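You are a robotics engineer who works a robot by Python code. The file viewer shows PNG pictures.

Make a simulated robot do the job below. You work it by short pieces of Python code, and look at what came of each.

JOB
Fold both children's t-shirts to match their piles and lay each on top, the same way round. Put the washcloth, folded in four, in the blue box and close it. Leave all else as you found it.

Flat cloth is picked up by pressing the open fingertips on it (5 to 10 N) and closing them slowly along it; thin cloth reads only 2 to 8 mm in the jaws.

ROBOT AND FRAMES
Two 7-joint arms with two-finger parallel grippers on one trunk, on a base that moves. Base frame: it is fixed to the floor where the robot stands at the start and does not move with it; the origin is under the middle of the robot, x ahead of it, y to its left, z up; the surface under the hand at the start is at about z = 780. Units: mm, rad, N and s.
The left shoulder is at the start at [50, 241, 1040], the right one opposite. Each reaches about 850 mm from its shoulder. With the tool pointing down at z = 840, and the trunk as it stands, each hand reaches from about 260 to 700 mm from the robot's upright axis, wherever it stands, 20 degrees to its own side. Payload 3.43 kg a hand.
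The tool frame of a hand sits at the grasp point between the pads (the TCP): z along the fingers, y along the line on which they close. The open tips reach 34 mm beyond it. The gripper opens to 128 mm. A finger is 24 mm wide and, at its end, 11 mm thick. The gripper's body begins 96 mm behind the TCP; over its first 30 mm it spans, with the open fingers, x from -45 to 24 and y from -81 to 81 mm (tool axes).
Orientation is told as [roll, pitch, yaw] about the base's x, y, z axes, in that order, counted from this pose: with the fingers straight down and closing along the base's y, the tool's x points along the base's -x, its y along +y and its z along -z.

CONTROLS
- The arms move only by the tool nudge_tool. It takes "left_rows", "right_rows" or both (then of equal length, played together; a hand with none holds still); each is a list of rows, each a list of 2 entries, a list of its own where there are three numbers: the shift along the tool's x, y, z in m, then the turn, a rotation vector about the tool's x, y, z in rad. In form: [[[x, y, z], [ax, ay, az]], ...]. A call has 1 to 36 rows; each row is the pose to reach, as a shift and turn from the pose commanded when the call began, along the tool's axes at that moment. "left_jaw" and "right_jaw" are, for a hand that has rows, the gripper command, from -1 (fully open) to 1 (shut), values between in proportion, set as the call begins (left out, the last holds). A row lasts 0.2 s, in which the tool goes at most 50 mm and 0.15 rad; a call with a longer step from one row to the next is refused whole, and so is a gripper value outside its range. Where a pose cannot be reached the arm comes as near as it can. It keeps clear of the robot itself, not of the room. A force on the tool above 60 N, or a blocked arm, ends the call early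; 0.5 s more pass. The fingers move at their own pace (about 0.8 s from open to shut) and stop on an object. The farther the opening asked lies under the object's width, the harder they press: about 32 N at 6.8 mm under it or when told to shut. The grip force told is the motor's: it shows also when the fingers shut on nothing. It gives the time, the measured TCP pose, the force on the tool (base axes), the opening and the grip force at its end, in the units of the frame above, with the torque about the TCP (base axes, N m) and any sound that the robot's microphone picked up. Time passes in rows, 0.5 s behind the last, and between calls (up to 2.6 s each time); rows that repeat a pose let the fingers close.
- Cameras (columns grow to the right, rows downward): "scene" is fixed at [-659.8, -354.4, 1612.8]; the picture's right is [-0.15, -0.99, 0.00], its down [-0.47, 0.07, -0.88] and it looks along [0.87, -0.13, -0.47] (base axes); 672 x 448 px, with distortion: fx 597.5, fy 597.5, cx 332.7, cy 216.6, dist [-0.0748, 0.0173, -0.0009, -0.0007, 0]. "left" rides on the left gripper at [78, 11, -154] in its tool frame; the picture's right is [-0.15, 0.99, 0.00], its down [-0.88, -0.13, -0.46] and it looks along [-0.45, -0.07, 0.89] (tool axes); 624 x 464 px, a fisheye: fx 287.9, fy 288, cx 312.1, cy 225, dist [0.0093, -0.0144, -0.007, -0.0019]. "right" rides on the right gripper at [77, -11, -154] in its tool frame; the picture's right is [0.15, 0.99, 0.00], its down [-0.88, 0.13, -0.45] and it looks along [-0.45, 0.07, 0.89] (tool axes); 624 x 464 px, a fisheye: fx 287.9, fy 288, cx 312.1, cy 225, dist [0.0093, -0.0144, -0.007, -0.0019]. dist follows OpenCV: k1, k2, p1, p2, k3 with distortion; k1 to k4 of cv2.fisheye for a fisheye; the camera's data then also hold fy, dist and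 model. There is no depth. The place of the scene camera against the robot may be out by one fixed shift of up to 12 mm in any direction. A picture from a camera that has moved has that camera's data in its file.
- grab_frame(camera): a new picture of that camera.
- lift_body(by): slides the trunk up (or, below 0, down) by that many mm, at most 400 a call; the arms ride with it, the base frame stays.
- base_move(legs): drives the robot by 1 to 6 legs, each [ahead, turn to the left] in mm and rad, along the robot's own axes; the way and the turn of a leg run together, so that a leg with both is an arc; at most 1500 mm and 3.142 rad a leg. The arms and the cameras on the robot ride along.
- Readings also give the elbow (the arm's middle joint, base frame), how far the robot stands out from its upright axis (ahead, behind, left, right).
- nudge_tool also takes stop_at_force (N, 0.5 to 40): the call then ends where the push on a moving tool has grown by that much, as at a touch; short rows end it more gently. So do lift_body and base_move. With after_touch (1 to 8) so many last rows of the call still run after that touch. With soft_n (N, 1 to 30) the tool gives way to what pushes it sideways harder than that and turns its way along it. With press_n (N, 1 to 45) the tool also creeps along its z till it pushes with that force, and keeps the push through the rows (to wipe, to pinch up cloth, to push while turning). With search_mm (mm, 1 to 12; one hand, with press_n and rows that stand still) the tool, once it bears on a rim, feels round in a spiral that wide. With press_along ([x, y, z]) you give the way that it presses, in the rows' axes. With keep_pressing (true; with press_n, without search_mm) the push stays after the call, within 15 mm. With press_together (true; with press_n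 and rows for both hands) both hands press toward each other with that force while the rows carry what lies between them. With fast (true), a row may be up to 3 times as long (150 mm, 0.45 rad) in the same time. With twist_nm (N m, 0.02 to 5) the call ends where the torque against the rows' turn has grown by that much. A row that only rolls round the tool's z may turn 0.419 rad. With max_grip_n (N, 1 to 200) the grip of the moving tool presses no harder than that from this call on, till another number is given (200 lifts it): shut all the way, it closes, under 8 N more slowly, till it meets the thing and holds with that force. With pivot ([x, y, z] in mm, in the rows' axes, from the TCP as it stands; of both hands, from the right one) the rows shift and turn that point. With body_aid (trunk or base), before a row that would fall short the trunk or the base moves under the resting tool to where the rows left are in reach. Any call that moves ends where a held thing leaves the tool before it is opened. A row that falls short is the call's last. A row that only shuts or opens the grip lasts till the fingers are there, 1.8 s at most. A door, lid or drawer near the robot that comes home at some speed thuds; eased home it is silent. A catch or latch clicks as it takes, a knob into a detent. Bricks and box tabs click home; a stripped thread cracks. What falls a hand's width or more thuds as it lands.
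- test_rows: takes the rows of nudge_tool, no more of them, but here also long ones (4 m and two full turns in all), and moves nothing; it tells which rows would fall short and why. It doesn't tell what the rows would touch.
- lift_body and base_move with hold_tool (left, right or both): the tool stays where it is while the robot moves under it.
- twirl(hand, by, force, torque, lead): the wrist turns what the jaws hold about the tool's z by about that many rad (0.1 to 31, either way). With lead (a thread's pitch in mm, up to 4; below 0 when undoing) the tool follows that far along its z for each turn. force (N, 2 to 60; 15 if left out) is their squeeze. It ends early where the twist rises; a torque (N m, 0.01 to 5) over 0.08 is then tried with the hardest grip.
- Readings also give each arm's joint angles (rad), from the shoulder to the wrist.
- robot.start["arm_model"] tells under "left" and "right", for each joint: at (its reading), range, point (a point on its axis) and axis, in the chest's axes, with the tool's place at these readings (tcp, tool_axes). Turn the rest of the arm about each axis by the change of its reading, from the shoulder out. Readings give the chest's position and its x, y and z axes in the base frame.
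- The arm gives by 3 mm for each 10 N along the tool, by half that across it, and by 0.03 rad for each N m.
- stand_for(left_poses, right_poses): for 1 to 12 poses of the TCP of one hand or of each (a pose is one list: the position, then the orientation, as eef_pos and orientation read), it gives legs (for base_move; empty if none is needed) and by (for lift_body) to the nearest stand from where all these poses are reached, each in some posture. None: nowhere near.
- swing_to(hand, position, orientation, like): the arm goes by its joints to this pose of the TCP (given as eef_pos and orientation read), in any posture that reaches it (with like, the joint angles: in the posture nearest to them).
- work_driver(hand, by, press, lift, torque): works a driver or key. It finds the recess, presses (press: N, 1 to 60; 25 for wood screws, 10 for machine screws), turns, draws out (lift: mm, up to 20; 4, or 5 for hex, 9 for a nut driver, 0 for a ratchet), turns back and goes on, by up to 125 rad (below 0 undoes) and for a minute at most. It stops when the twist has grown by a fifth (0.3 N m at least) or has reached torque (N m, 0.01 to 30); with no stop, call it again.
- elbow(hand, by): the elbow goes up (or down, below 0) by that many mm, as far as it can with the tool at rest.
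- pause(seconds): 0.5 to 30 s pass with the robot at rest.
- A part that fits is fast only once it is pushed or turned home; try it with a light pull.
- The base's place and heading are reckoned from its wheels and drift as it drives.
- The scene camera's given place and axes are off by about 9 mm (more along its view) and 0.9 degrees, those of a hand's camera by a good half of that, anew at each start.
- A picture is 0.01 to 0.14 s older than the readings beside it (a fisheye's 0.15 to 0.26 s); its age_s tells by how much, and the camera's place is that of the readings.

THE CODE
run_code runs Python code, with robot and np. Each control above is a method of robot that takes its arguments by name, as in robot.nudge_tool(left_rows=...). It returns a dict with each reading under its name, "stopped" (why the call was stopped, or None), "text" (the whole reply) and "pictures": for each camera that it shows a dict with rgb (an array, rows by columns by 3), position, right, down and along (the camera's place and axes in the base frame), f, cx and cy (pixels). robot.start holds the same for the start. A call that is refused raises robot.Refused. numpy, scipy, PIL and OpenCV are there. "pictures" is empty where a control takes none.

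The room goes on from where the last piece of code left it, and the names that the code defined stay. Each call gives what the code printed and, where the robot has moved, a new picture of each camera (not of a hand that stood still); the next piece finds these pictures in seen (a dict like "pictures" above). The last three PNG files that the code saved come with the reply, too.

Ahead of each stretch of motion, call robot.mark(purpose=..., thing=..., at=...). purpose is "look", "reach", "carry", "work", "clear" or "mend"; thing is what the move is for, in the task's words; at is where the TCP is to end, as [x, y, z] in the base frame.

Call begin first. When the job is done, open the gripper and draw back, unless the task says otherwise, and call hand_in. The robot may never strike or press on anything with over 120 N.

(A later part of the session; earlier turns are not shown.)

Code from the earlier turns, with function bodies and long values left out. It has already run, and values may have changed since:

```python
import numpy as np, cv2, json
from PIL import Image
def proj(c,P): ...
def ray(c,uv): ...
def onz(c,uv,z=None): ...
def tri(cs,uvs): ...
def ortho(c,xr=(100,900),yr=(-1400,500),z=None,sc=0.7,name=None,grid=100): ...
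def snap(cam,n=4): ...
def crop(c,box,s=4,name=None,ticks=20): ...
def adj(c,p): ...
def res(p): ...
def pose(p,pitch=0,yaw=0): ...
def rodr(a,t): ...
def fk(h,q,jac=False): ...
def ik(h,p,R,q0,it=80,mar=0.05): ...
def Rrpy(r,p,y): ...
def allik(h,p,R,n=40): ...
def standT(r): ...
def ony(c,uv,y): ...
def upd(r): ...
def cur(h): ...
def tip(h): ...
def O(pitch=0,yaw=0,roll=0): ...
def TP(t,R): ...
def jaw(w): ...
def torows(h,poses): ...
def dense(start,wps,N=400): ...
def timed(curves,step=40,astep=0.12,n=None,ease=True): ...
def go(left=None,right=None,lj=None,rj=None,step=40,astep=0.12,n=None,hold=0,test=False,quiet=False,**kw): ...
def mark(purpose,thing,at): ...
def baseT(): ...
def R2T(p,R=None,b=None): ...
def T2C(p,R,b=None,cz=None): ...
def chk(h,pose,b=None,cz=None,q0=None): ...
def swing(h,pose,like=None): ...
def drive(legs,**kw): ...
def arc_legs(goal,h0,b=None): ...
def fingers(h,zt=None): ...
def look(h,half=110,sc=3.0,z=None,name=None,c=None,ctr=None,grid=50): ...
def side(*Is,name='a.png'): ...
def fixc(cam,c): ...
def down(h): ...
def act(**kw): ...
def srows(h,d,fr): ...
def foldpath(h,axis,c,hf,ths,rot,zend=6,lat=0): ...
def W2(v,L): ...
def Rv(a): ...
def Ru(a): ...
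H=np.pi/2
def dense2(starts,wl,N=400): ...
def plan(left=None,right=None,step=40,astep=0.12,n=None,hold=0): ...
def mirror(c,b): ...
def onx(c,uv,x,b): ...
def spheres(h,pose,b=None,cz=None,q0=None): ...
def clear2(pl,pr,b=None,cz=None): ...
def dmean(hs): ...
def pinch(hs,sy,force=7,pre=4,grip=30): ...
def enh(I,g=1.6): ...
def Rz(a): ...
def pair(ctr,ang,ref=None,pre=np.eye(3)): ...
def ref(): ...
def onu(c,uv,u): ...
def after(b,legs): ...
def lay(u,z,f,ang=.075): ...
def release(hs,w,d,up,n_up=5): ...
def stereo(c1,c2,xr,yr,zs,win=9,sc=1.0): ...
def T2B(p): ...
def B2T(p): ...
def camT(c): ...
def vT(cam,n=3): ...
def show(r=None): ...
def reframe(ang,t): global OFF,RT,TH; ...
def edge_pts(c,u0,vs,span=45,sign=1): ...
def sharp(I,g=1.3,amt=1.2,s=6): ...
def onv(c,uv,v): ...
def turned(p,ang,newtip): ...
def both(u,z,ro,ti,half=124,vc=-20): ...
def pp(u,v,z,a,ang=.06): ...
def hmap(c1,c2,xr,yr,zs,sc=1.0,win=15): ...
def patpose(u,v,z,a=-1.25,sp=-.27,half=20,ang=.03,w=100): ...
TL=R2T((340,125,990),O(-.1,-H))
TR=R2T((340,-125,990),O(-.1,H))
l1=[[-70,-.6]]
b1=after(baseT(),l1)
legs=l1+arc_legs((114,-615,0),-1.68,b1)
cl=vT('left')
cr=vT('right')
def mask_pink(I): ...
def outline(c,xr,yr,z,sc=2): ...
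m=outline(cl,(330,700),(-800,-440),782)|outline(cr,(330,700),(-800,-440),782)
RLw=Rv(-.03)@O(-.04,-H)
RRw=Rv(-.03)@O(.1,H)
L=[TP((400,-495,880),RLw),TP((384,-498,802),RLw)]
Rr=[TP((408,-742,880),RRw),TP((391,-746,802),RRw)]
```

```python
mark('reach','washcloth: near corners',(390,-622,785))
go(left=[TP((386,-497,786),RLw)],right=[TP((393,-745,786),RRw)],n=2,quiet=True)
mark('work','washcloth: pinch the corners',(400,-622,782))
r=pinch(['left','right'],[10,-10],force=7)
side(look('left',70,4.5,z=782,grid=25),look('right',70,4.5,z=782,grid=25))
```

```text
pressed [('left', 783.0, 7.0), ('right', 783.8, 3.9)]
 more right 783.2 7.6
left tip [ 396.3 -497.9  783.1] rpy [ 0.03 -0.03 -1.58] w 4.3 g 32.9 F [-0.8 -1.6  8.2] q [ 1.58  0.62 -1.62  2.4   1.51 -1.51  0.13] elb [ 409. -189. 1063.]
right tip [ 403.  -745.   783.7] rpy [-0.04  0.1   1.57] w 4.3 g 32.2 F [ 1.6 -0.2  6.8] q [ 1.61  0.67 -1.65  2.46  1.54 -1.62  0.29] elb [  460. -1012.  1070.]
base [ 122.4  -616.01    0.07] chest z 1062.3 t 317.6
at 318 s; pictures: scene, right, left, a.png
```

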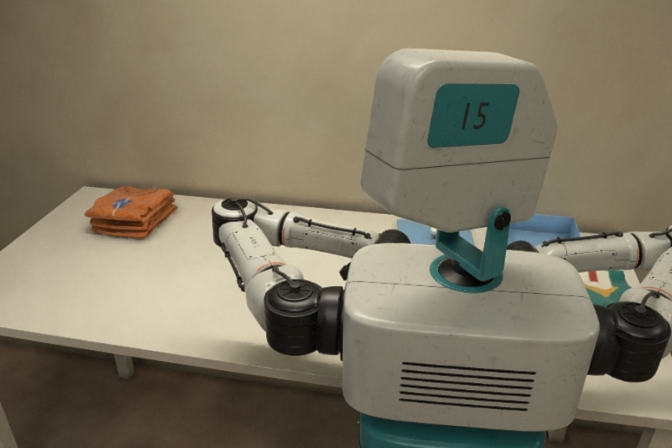

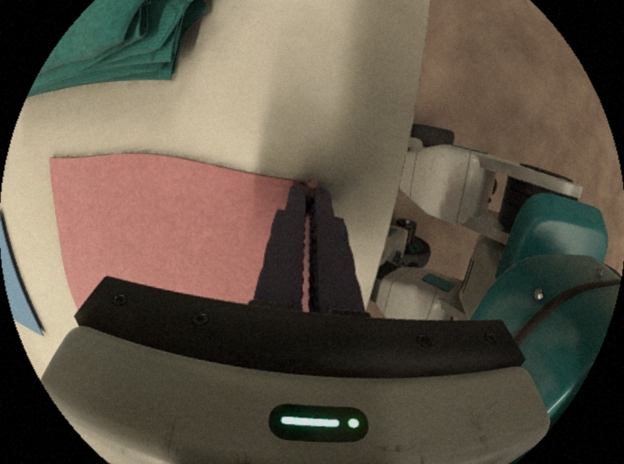

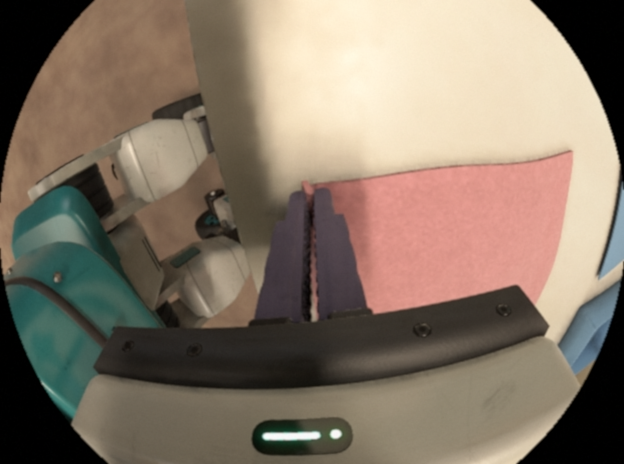

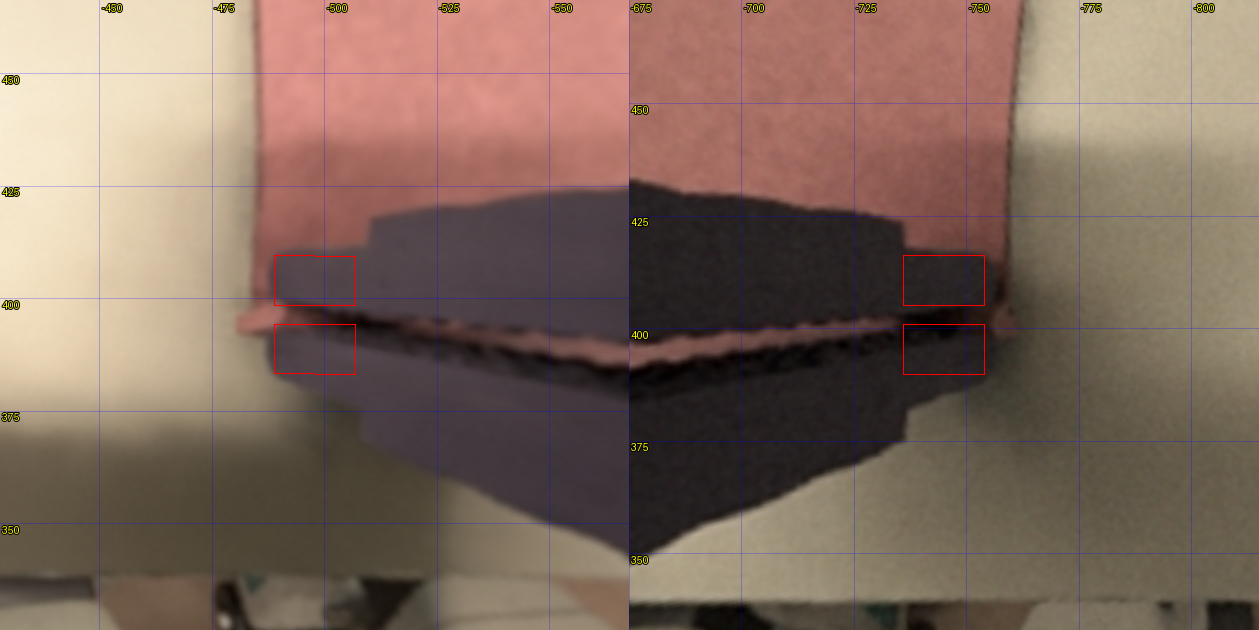

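```python
wl=[];wr=[]
for u,z,a,f in [(408,818,0,.1),(448,860,.08,.3),(512,874,.18,.55),(572,857,.3,.8),(607,824,.38,.95),(620,801,.4,1)]:
    wl.append(TP((u,-497+2*f,z),Rv(a)@O(-.03+.03*f,-H)));wr.append(TP((u+6,-745+1*f,z),Rv(a)@O(.1-.17*f,H)))
print(clear2(wl[-1],wr[-1]))
go(left=wl,right=wr,step=25,test=True)
mark('work','washcloth: fold in half',(623,-620,801))
go(left=wl,right=wr,step=25)
cl=vT('left');cr=vT('right')
side(ortho(cl,(470,700),(-680,-440),z=783,sc=2.7,grid=25),ortho(cr,(470,700),(-800,-560),z=783,sc=2.7,grid=25))
```

```text
clear 165 (14,29) L [ 1.64  0.07 -1.82  0.74  2.02 -1.79 -0.98] 0 R [ 1.67  0.4  -1.82  1.04  2.06 -1.7  -0.87] 0 lowest 891
15 rows: every row is in reach
left tip [ 620.1 -494.4  798.4] rpy [-0.4  -0.   -1.57] w 4.3 g 31.9 F [ 0.9 -3.   2.2] q [ 1.54  0.09 -1.57  0.76  1.79 -1.88 -0.93] elb [ 467. -341. 1054.]
right tip [ 625.9 -744.8  797. ] rpy [ 0.4  -0.06  1.54] w 4.3 g 31.6 F [0.9 0.1 1.1] q [ 1.51  0.43 -1.52  1.07  1.83 -1.82 -0.81] elb [ 490. -943. 1047.]
base [ 122.4  -616.01    0.07] chest z 1062.2 t 321.1
at 321 s; pictures: scene, right, left, a.png
```

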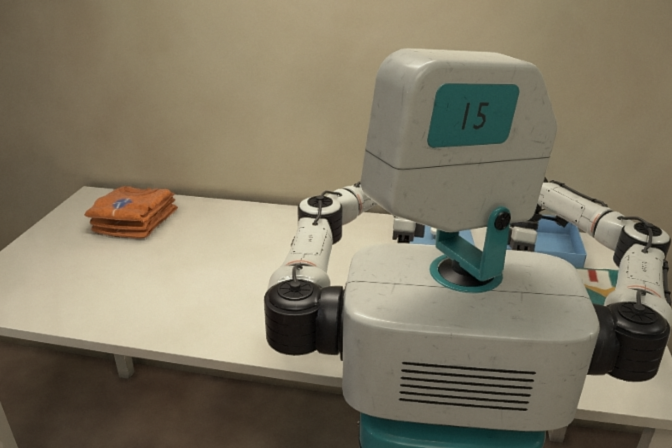

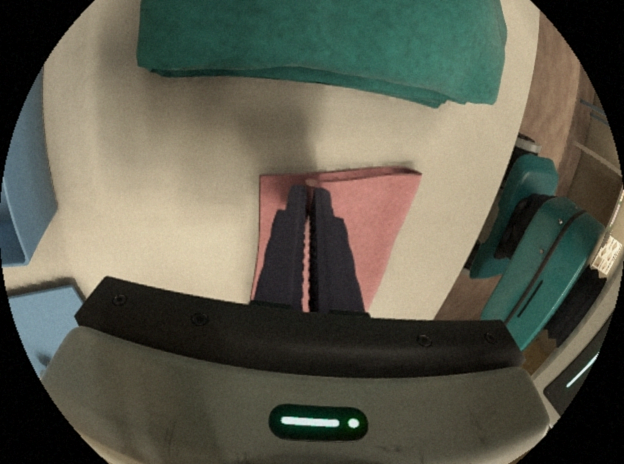

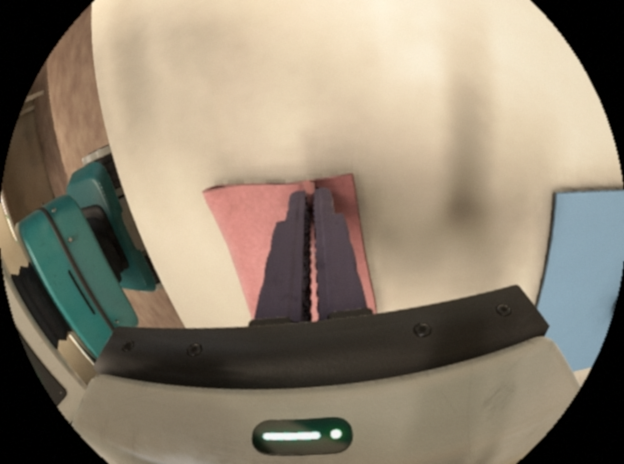

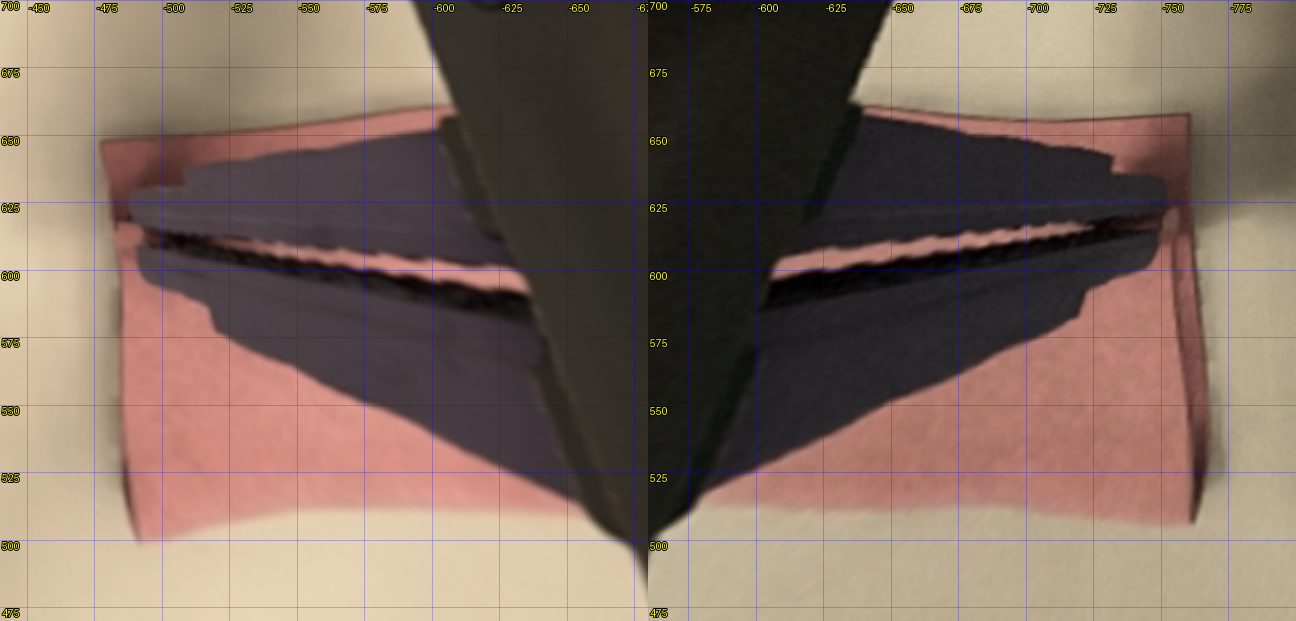

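```python
R2=O(-.45,0)
tl,tr=tip('left'),tip('right');zl=cur('left')[1][:,2];zr=cur('right')[1][:,2]
up={'left':[TP(tl-zl*50+[6,0,4],cur('left')[1]),TP((610,-420,925),O(-.2,-H)),TP((590,-330,950),O(-.45,-H))],
    'right':[TP(tr-zr*50+[6,0,4],cur('right')[1]),TP((610,-690,905),O(-.25,.95)),TP((585,-560,880),O(-.42,.25))]}
print(clear2(up['left'][1],up['right'][1]));print(clear2(up['left'][2],up['right'][2]));print(clear2(up['left'][2],TP((580,-497,784),R2)))
mark('clear','washcloth',(585,-560,880))
r=release(['left','right'],34,(7,0,0),up)
cl=vT('left');cr=vT('right')
side(ortho(cl,(470,700),(-800,-440),z=785,sc=1.9,grid=25),ortho(cr,(470,700),(-800,-440),z=785,sc=1.9,grid=25))
```

```text
clear 205 (14,29) L [ 1.95  0.67 -1.73  1.51  2.01 -1.53 -0.82] 0 R [ 2.05  0.66 -1.84  1.8   1.89 -1.27  0.21] 0 lowest 1025
clear 163 (12,29) L [ 1.94  0.98 -1.69  1.46  2.16 -1.59 -1.11] 0 R [ 2.16  0.17 -1.95  1.86  1.64 -1.12  1.47] 0 lowest 991
clear 83 (12,29) L [ 1.94  0.98 -1.69  1.46  2.16 -1.59 -1.11] 0 R [ 1.99 -0.19 -2.07  1.62  1.52 -1.11  1.89] 0 lowest 893
left tip [ 590.  -329.9  950.9] rpy [ 0.01 -0.45 -1.57] w 34.3 g 0.1 F [ 1.1 -2.5 -0.6] q [ 1.67  0.98 -1.29  1.48  2.   -1.72 -1.03] elb [ 327. -112. 1086.]
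right tip [ 584.6 -559.9  880.2] rpy [-0.   -0.41  0.25] w 34.3 g 0.1 F [-0.3  0.4  0.1] q [ 1.8   0.24 -1.59  1.86  1.39 -1.49  1.45] elb [ 494. -886. 1133.]
base [ 122.4  -616.01    0.07] chest z 1062.8 t 325.5
at 325 s; pictures: scene, right, left, a.png
```

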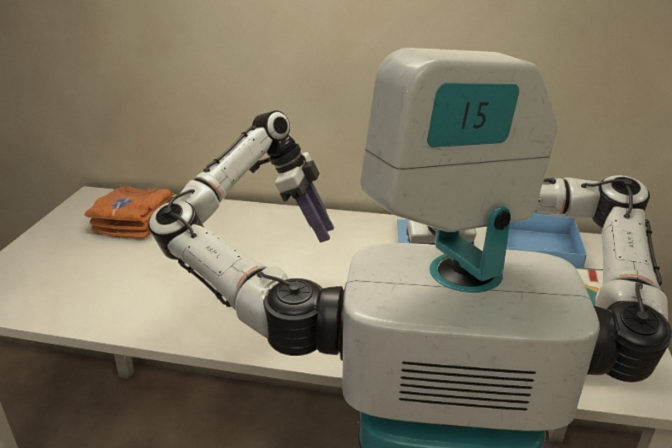

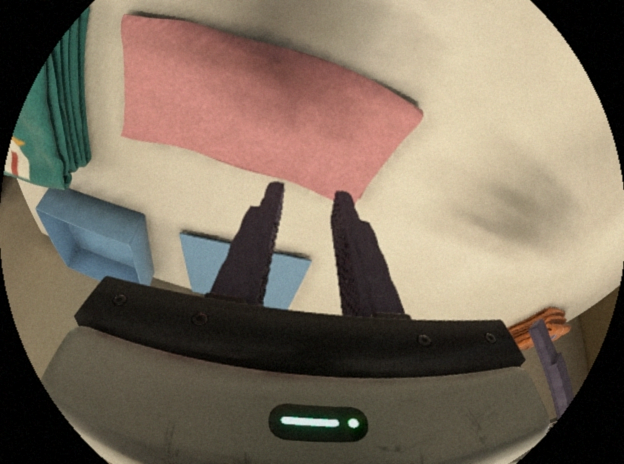

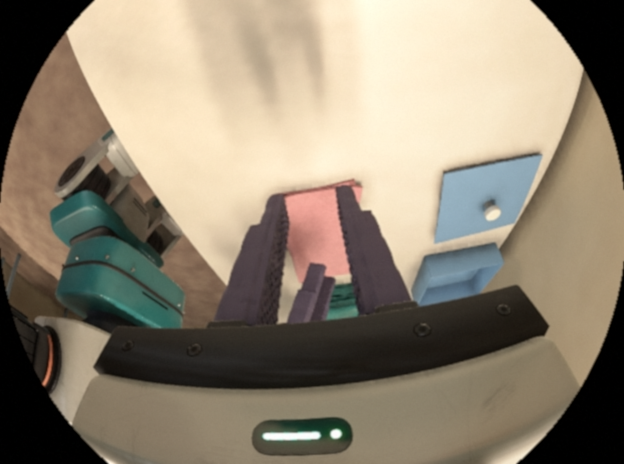

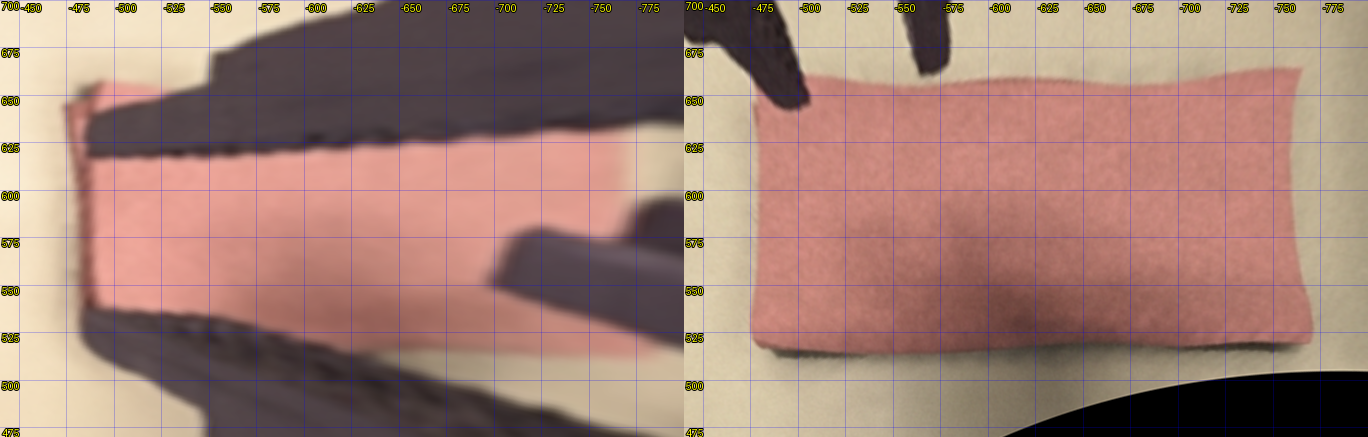

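```python
R2=Ru(-.06)@O(-.25,0)
print(chk('right',TP((586,-499,785),R2)))
go(right=[TP((587,-510,835),Ru(-.05)@O(-.28,.03)),TP((587,-499,803),R2)],test=True)
mark('reach','washcloth: left end',(587,-499,803))
go(right=[TP((587,-510,835),Ru(-.05)@O(-.28,.03)),TP((587,-499,803),R2)],rj=40,step=30)
side(look('right',90,3.6,z=783,grid=25),look('right',90,3.6,z=783,grid=25,c=vT('left')))
```

```text
(array([ 1.92, -0.18, -2.02,  1.38,  1.77, -1.21,  1.55]), np.float64(0.0), np.float64(0.0), array([ 337., -167.,   94.]))
6 rows: every row is in reach
left tip [ 590.  -329.5  950.5] rpy [ 0.01 -0.45 -1.57] w 34.3 g 0.0 F [ 1.3 -1.8  0.2] q [ 1.67  0.98 -1.29  1.48  2.   -1.72 -1.03] elb [ 327. -112. 1086.]
right tip [ 587.  -499.2  803.1] rpy [-0.06 -0.25  0.01] w 40.2 g 0.0 F [-0.3  2.4 -0.6] q [ 1.68 -0.09 -1.69  1.4   1.45 -1.52  1.57] elb [ 495. -782. 1093.]
base [ 122.4  -616.01    0.07] chest z 1062.0 t 327.1
at 327 s; pictures: scene, right, a.png
```

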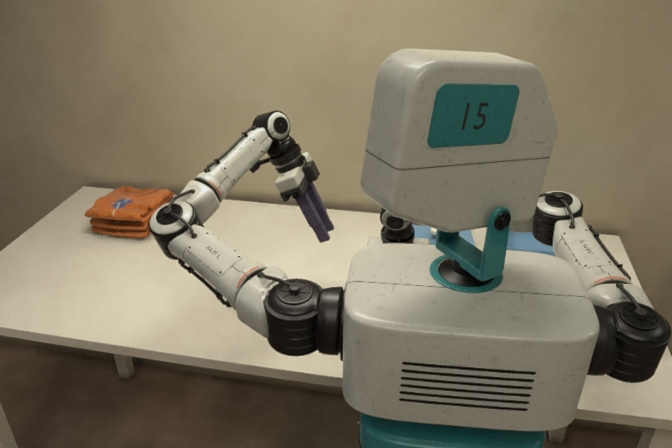

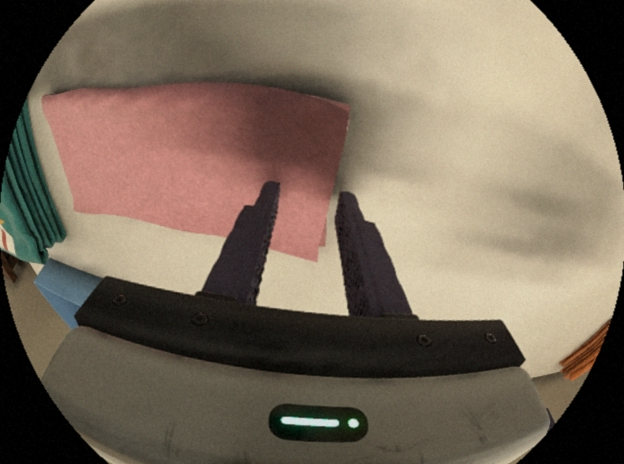

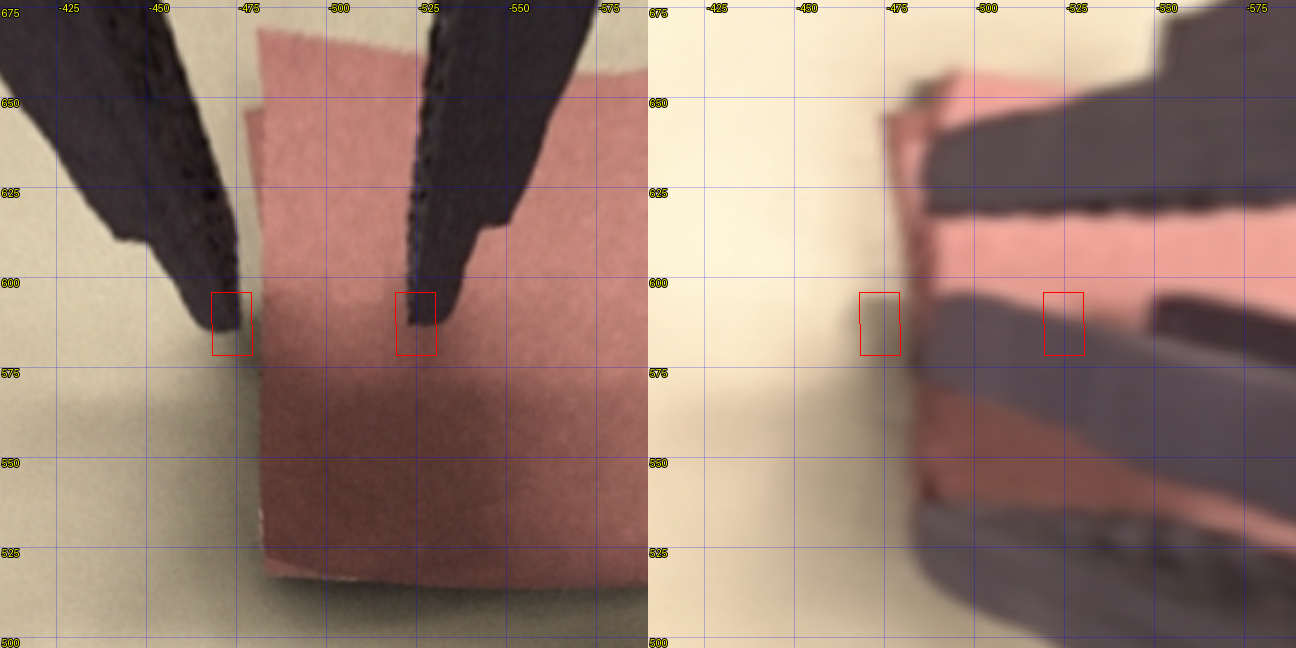

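```python
mark('reach','washcloth: left end',(585,-500,786))
go(right=[TP((585,-500,788),R2)],n=2,quiet=True)
mark('work','washcloth: pinch the left end',(585,-512,784))
r=pinch(['right'],[-13],force=8)
side(look('right',90,3.6,z=783,grid=25),look('right',90,3.6,z=783,grid=25,c=vT('left')))
```

```text
pressed [('right', 786.4, 6.3)]
left tip [ 589.6 -329.7  950.5] rpy [ 0.01 -0.45 -1.57] w 34.3 g 0.1 F [ 1.1 -1.5  0.4] q [ 1.67  0.98 -1.29  1.48  2.   -1.72 -1.03] elb [ 327. -112. 1086.]
right tip [ 586.2 -513.   787.8] rpy [-0.06 -0.25  0.02] w 5.9 g 32.0 F [ 1.3 -1.   8.5] q [ 1.65 -0.05 -1.7   1.46  1.41 -1.51  1.58] elb [ 498. -795. 1084.]
base [ 122.4  -616.01    0.07] chest z 1061.9 t 330.3
at 331 s; pictures: scene, right, a.png
```

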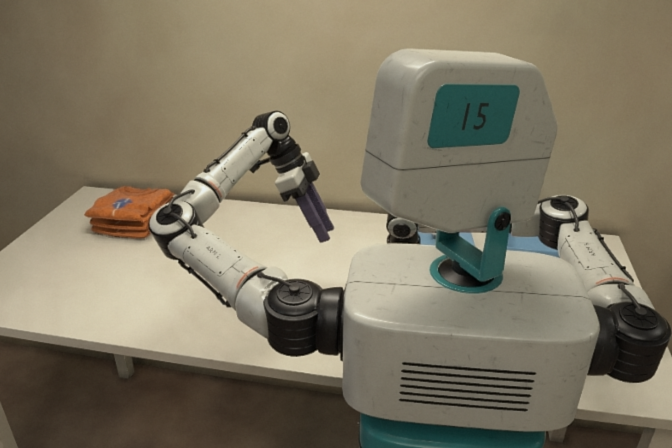

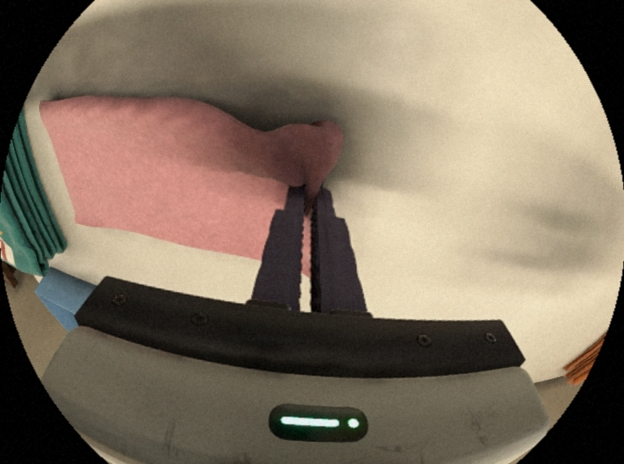

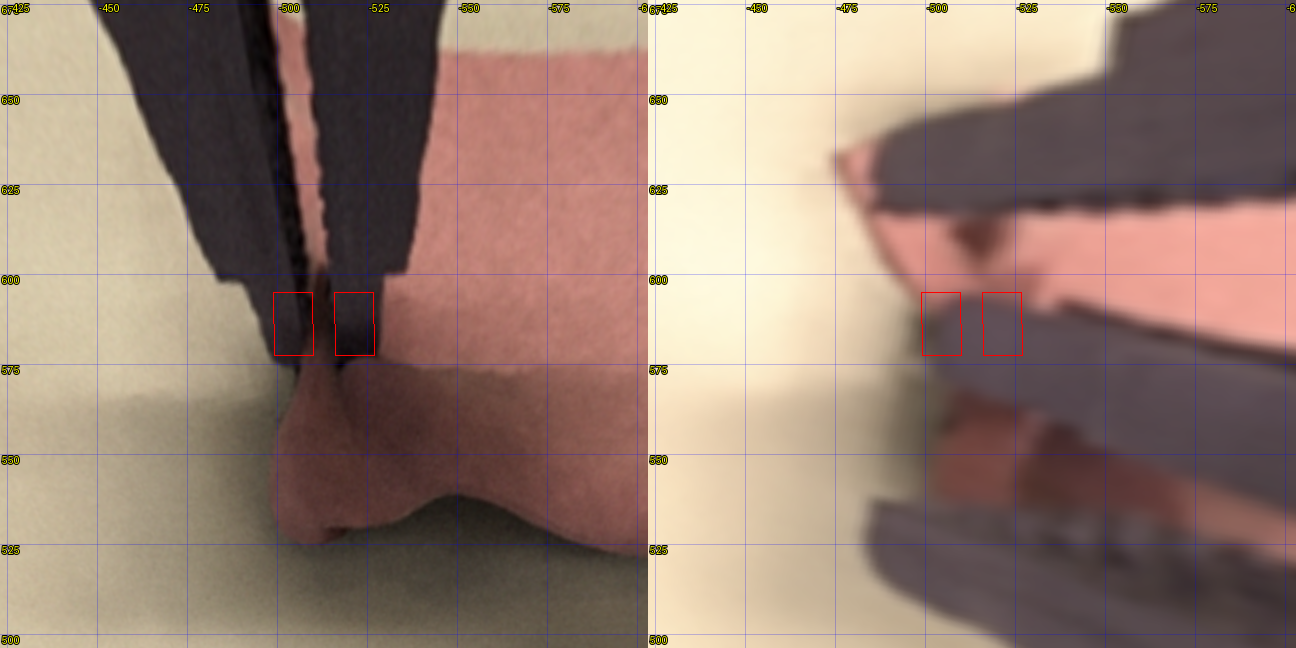

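```python
def P2(v,z,a,u=586): return TP((u,v,z),Ru(a)@O(-.25,0))
mark('work','washcloth: fold in four',(586,-610,874))
go(right=[P2(-524,822,-.08),P2(-560,860,-.14),P2(-610,874,-.2)],step=25)
cl=vT('left');cr=vT('right')
side(Image.fromarray(cl['rgb']).crop((212,130,412,330)).resize((700,700),Image.LANCZOS),sharp(Image.fromarray(cr['rgb']).crop((120,40,440,320)).resize((800,700),Image.LANCZOS)))
```

```text
left tip [ 589.9 -329.4  950.3] rpy [ 0.   -0.45 -1.57] w 34.3 g 0.2 F [ 0.6 -1.8  0.5] q [ 1.67  0.98 -1.29  1.48  2.   -1.72 -1.03] elb [ 327. -112. 1086.]
right tip [ 585.5 -609.4  869.3] rpy [-0.2  -0.24  0.05] w 5.1 g 32.3 F [-0.   0.6  0. ] q [ 1.81  0.15 -1.63  1.65  1.55 -1.72  1.51] elb [ 496. -859. 1134.]
base [ 122.4  -616.01    0.07] chest z 1061.8 t 332.6
at 333 s; pictures: scene, right, a.png
```

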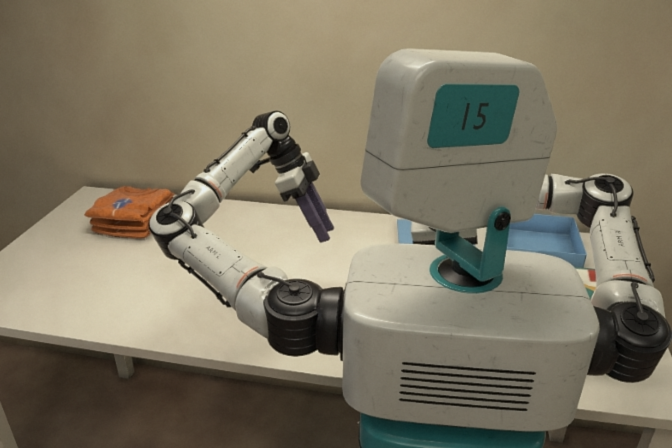

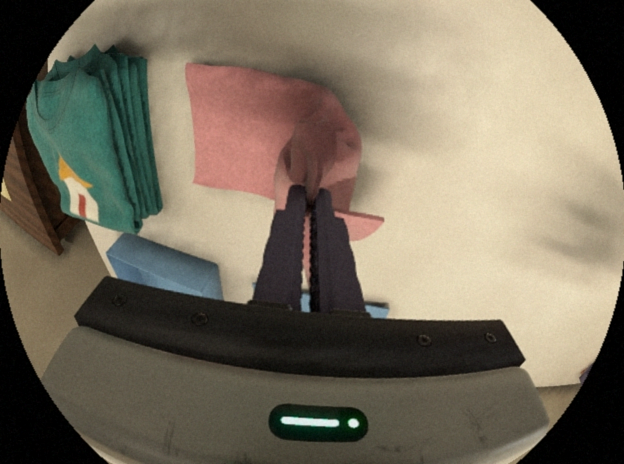

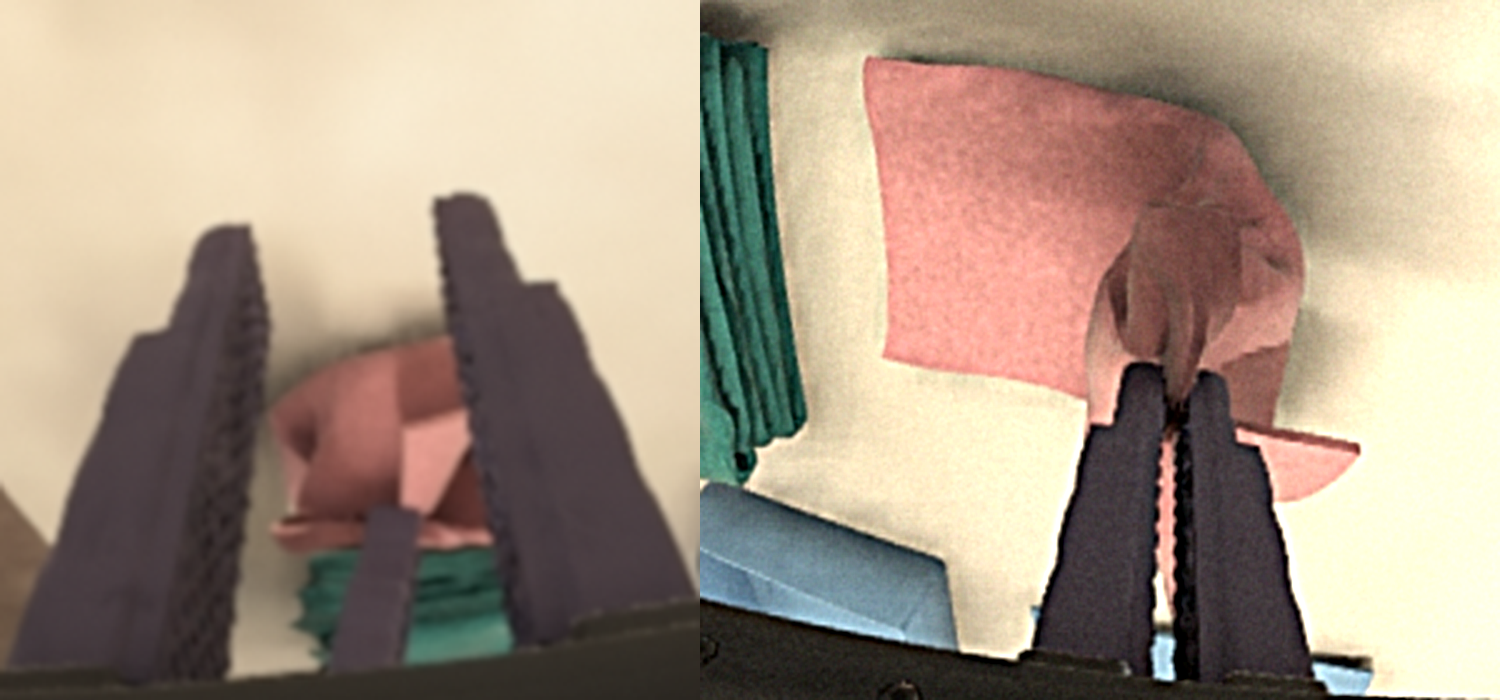

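```python
mark('work','washcloth: fold in four',(586,-722,806))
go(right=[P2(-668,860,-.32),P2(-706,830,-.42),P2(-722,808,-.48)],step=25)
cl=vT('left');cr=vT('right')
side(ortho(cl,(470,700),(-800,-540),z=790,sc=2.6,grid=25),ortho(cr,(470,700),(-800,-540),z=790,sc=2.6,grid=25))
side(Image.fromarray(cl['rgb']).crop((212,160,412,360)).resize((700,700),Image.LANCZOS),sharp(Image.fromarray(cr['rgb']).crop((180,60,480,320)).resize((800,700),Image.LANCZOS)),name='b.png')
```

```text
left tip [ 589.9 -329.6  950.4] rpy [ 0.   -0.45 -1.57] w 34.3 g 0.1 F [ 0.9 -1.3  0.1] q [ 1.67  0.98 -1.29  1.48  2.   -1.72 -1.03] elb [ 327. -112. 1086.]
right tip [ 585.6 -723.   808.8] rpy [-0.49 -0.22  0.11] w 4.7 g 32.0 F [-0.6  1.6  0.4] q [ 1.81  0.25 -1.89  1.79  1.49 -1.74  1.51] elb [ 494. -889. 1126.]
base [ 122.4  -616.01    0.07] chest z 1061.5 t 334.9
at 335 s; pictures: scene, right, a.png, b.png
```

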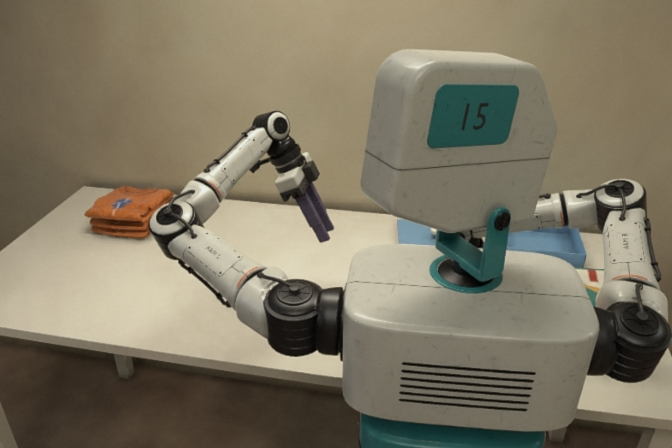

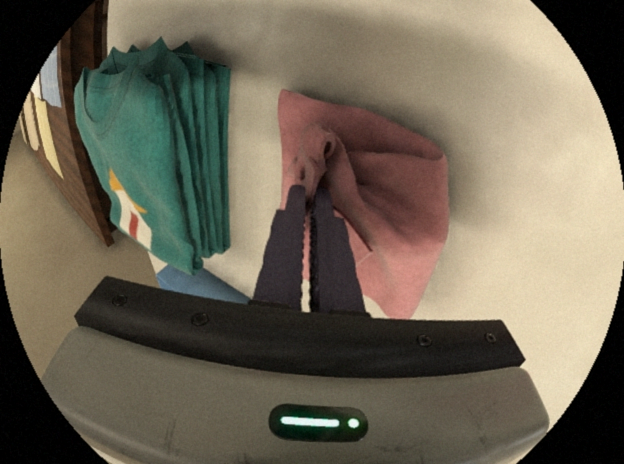

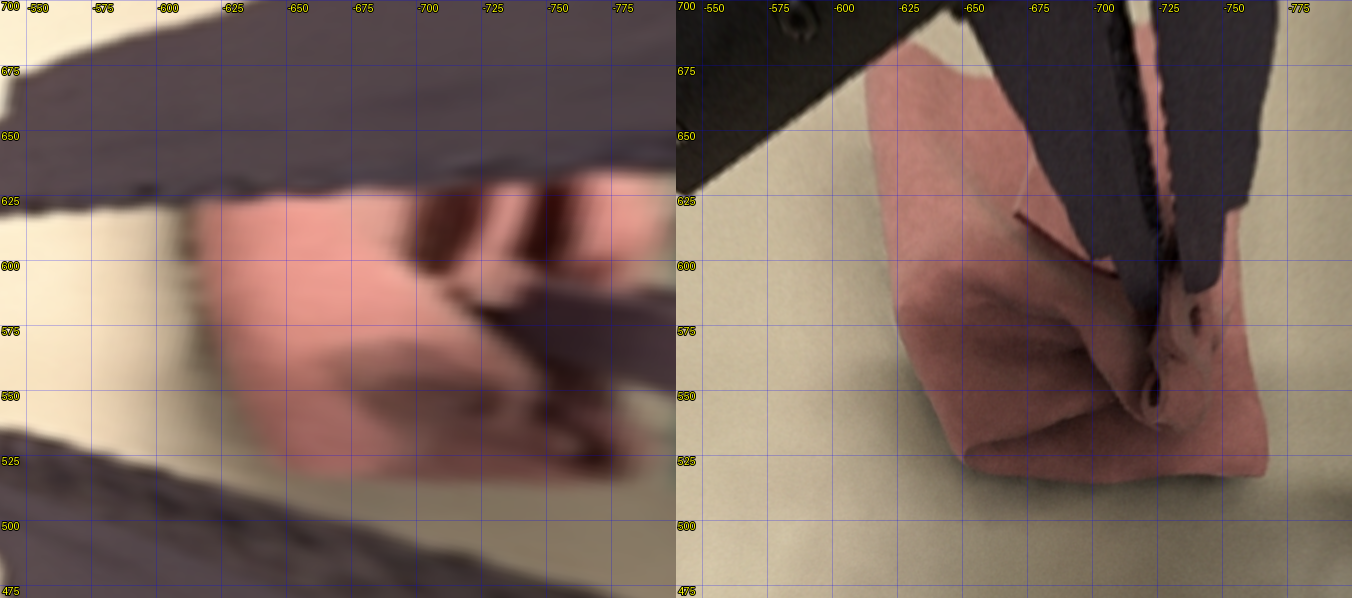

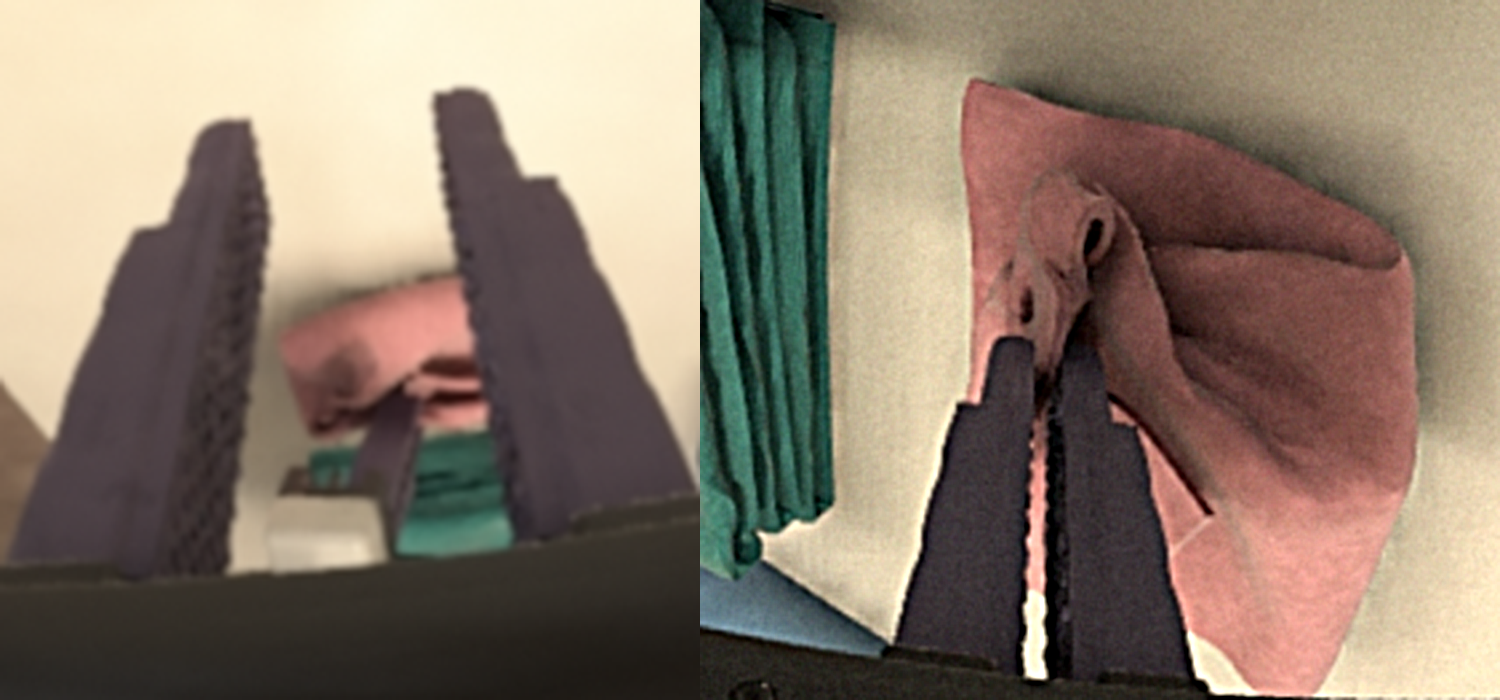

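```python
for pn,pf in[(-.7,-.3),(-.8,-.25),(-.6,-.1),(-.8,-.1)]:
    print('near',pn,'far',pf)
    for v,z,a in[(-497,785,-.05),(-610,875,-.1),(-722,805,-.15),(-722,805,-.35)]:
        print('  ',v,a,clear2(TP((532,v,z),Ru(a)@O(pn,0)),TP((642,v,z),Ru(a)@O(pf,0))))
print([ (j['range']) for j in robot.start['arm_model']['left']['joints']] if 'joints' in robot.start['arm_model']['left'] else robot.start['arm_model']['left'])
```

```text
near -0.7 far -0.3
   -497 -0.05 clear 11 (20,32) L [ 1.93  0.42 -2.2   2.45  0.71 -1.31  2.21] 0 R [ 1.87 -0.2  -2.05  1.21  1.74 -1.19  1.42] 0 lowest 852
   -610 -0.1 clear 11 (20,32) L [ 2.23  0.1  -1.95  2.25  1.21 -1.2   2.24] 0 R [ 2.09  0.14 -2.    1.54  1.79 -1.3   1.36] 0 lowest 941
   -722 -0.15 clear 11 (20,32) L [ 2.04 -0.28 -2.    1.92  1.11 -1.21  2.38] 0 R [ 2.04  0.4  -2.16  1.8   1.58 -1.19  1.39] 0 lowest 870
   -722 -0.35 clear 11 (20,32) L [ 1.93 -0.14 -2.    2.05  0.86 -1.2   2.54] 0 R [ 2.03  0.22 -2.19  1.7   1.62 -1.33  1.39] 0 lowest 863
near -0.8 far -0.25
   -497 -0.05 clear 36 (20,32) L [ 1.83  0.38 -2.21  2.46  0.57 -1.46  2.27] 6 R [ 1.85 -0.2  -2.03  1.15  1.79 -1.22  1.36] 0 lowest 833
   -610 -0.1 clear 36 (20,32) L [ 2.2   0.04 -1.96  2.3   1.09 -1.31  2.36] 0 R [ 2.07  0.13 -1.99  1.49  1.84 -1.33  1.3 ] 0 lowest 922
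   -722 -0.15 clear 36 (20,32) L [ 2.   -0.33 -2.01  1.94  1.01 -1.32  2.47] 0 R [ 2.03  0.39 -2.14  1.75  1.65 -1.22  1.32] 0 lowest 851
   -722 -0.35 clear 36 (20,32) L [ 1.88 -0.2  -2.01  2.06  0.76 -1.34  2.61] 0 R [ 2.01  0.21 -2.17  1.64  1.67 -1.36  1.33] 0 lowest 845
near -0.6 far -0.1
   -497 -0.05 clear 38 (20,32) L [ 1.99  0.45 -2.19  2.4   0.88 -1.19  2.1 ] 0 R [ 1.78 -0.24 -1.99  0.93  1.91 -1.34  1.16] 0 lowest 870
   -610 -0.1 clear 38 (20,32) L [ 2.24  0.14 -1.95  2.2   1.34 -1.13  2.09] 0 R [ 2.01  0.1  -1.96  1.3   1.96 -1.44  1.15] 0 lowest 959
   -722 -0.15 clear 38 (20,32) L [ 2.05 -0.24 -1.99  1.89  1.23 -1.11  2.26] 0 R [ 1.97  0.37 -2.1   1.57  1.8  -1.31  1.15] 0 lowest 887
   -722 -0.35 clear 38 (20,32) L [ 1.97 -0.09 -1.99  2.03  0.97 -1.06  2.44] 0 R [ 1.96  0.19 -2.14  1.46  1.8  -1.45  1.18] 0 lowest 874
near -0.8 far -0.1
   -497 -0.05 clear 67 (20,32) L [ 1.83  0.38 -2.21  2.46  0.57 -1.46  2.27] 6 R [ 1.78 -0.24 -1.99  0.93  1.91 -1.34  1.16] 0 lowest 833
   -610 -0.1 clear 67 (20,32) L [ 2.2   0.04 -1.96  2.3   1.09 -1.31  2.36] 0 R [ 2.01  0.1  -1.96  1.3   1.96 -1.44  1.15] 0 lowest 922
   -722 -0.15 clear 67 (20,32) L [ 2.   -0.33 -2.01  1.94  1.01 -1.32  2.47] 0 R [ 1.97  0.37 -2.1   1.57  1.8  -1.31  1.15] 0 lowest 851
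   -722 -0.35 clear 67 (20,32) L [ 1.88 -0.2  -2.01  2.06  0.76 -1.34  2.61] 0 R [ 1.96  0.19 -2.14  1.46  1.8  -1.45  1.18] 0 lowest 845
{'at': [2.19493, 0.11519, -1.71688, 1.26641, 2.18445, -1.69698, 1.14616], 'range': [[-1.15192, 2.96706], [-0.40143, 2.56563], [-2.56563, 2.56563], [0.03491, 2.51327], [-2.86234, 2.86234], [-2.00713, 2.00713], [-3.00197, 3.00197]], 'point': [[50.0, 176.7, 0.0], [50.0, 241.1, 0.0], [125.0, 251.8, 54.0], [303.4, 257.1, 178.9], [357.2, 178.5, 202.3], [441.0, -5.7, 227.7], [440.8, -5.7, 172.7]], 'axis': [[0.0, -1.0, 0.0], [-0.5844, 0.0, 0.8114], [-0.8061, -0.115, -0.5806], [0.5646, 0.1447, -0.8126], [-0.4108, 0.9032, -0.1247], [-0.9104, -0.4138, 0.0024], [0.0027, 0.0, 1.0]], 'slides': [False, False, False, False, False, False, False], 'tcp': [440.4, -5.7, -8.3], 'tool_axes': [[-1.0, -0.002, 0.0027], [-0.002, 1.0, 0.0001], [-0.0027, 0.0, -1.0]]}
at 335 s; pictures: none, as the robot has not moved
```

```python
mark('mend','washcloth: undo the skewed second fold',(586,-503,796))
W=[P2(-700,838,-.4),P2(-655,868,-.3),P2(-595,880,-.18),P2(-540,860,-.08),P2(-508,825,0),P2(-503,797,.03)]
go(right=W,test=True)
go(right=W,step=28)
cl=vT('left');cr=vT('right')
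side(ortho(cl,(470,700),(-800,-440),z=785,sc=1.9,grid=25),ortho(cr,(470,700),(-800,-440),z=785,sc=1.9,grid=25))
```

```text
9 rows: every row is in reach
left tip [ 590.  -329.5  950.4] rpy [ 0.   -0.45 -1.57] w 34.3 g 0.1 F [ 1.  -0.7  0.3] q [ 1.67  0.98 -1.29  1.48  2.   -1.72 -1.03] elb [ 327. -112. 1085.]
right tip [ 585.9 -503.2  796.1] rpy [ 0.02 -0.25 -0.  ] w 4.7 g 32.4 F [0.1 1.8 1. ] q [ 1.69 -0.01 -1.71  1.5   1.45 -1.42  1.61] elb [ 499. -807. 1095.]
base [ 122.4  -616.01    0.07] chest z 1061.0 t 337.6
at 338 s; pictures: scene, right, a.png
```

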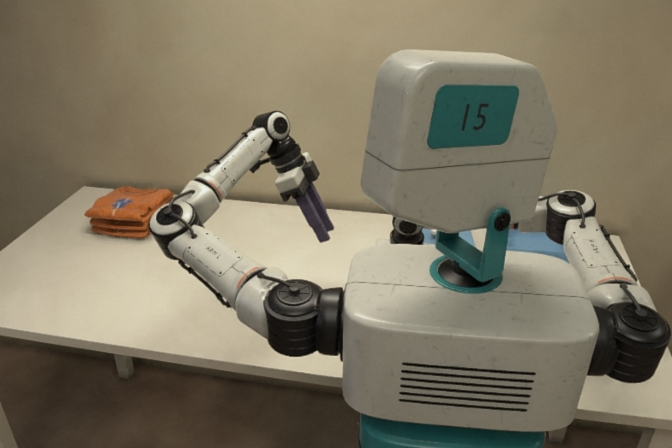

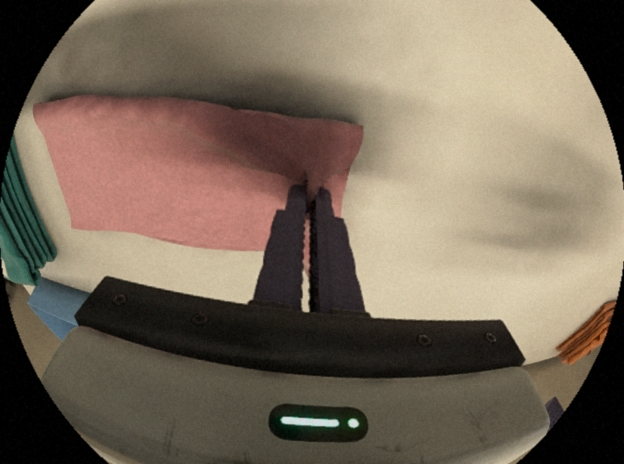

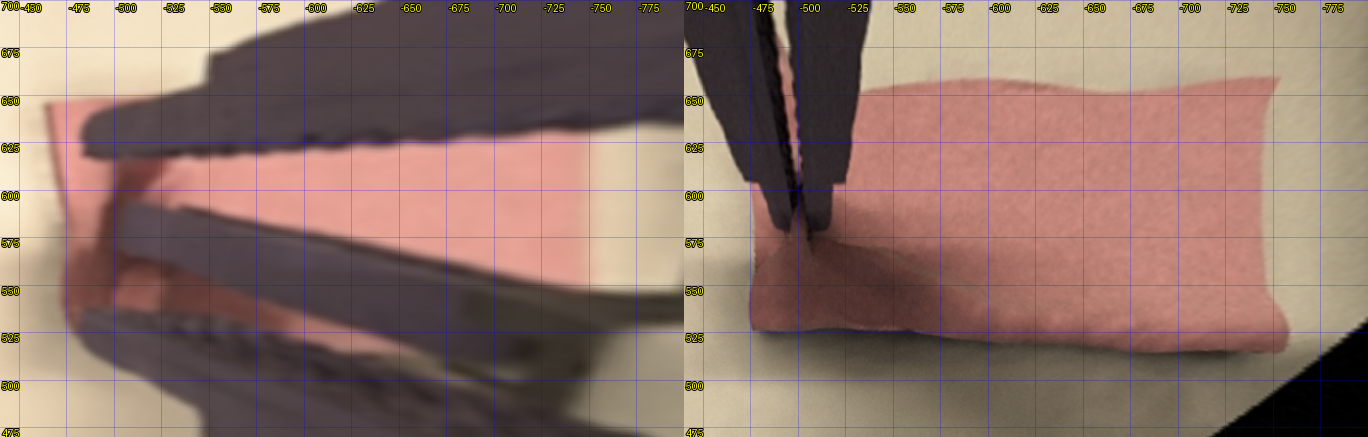

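```python
RN=O(-.65,0);RF=O(-.12,0)
upR=[TP((600,-497,835),O(-.22,0)),TP((640,-490,845),RF)]
mark('clear','washcloth',(640,-490,845))
r=release(['right'],48,(0,6,0),{'right':upR})
cl=vT('left');cr=vT('right')
side(ortho(cl,(470,700),(-800,-440),z=785,sc=1.9,grid=25),ortho(cr,(470,700),(-800,-440),z=785,sc=1.9,grid=25))
WL=[TP((545,-340,925),O(-.5,-.9)),TP((520,-400,880),O(-.62,-.25)),TP((532,-485,830),RN)]
for w in WL: print(clear2(w,cur('right')))
go(left=WL,test=True)
```

```text
left tip [ 590.  -329.5  950.4] rpy [ 0.   -0.45 -1.57] w 34.3 g 0.2 F [ 1.1 -0.9  0.2] q [ 1.67  0.98 -1.29  1.48  2.   -1.72 -1.03] elb [ 327. -112. 1085.]
right tip [ 640.4 -490.1  844.4] rpy [ 0.   -0.11  0.  ] w 48.4 g 0.1 F [0.4 1.4 0. ] q [ 1.71 -0.15 -1.62  1.    1.62 -1.55  1.22] elb [ 488. -766. 1104.]
base [ 122.4  -616.01    0.07] chest z 1061.1 t 340.0
clear 99 (13,30) L [ 2.13  1.31 -1.86  2.05  1.93 -1.25 -0.25] 0 R [ 1.89 -0.19 -1.93  0.98  1.96 -1.37  1.16] 0 lowest 969
clear 64 (14,32) L [ 2.19  1.13 -2.03  2.46  1.31 -1.12  1.08] 16 R [ 1.89 -0.19 -1.93  0.98  1.96 -1.37  1.16] 0 lowest 962
clear 49 (20,32) L [ 2.13  0.47 -2.15  2.46  1.   -1.23  2.05] 0 R [ 1.89 -0.19 -1.93  0.98  1.96 -1.37  1.16] 0 lowest 906
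16 rows: left hand would fall short: row 12, 13, 14, 15, 16 (row 12: joint 4 at its end (1 is at the shoulder); short by 7.0 mm and 0.035 rad; another posture of the arm reaches the last pose; with body_aid the robot looks for a place from which the rows are in reach)
at 340 s; pictures: scene, right, a.png
```

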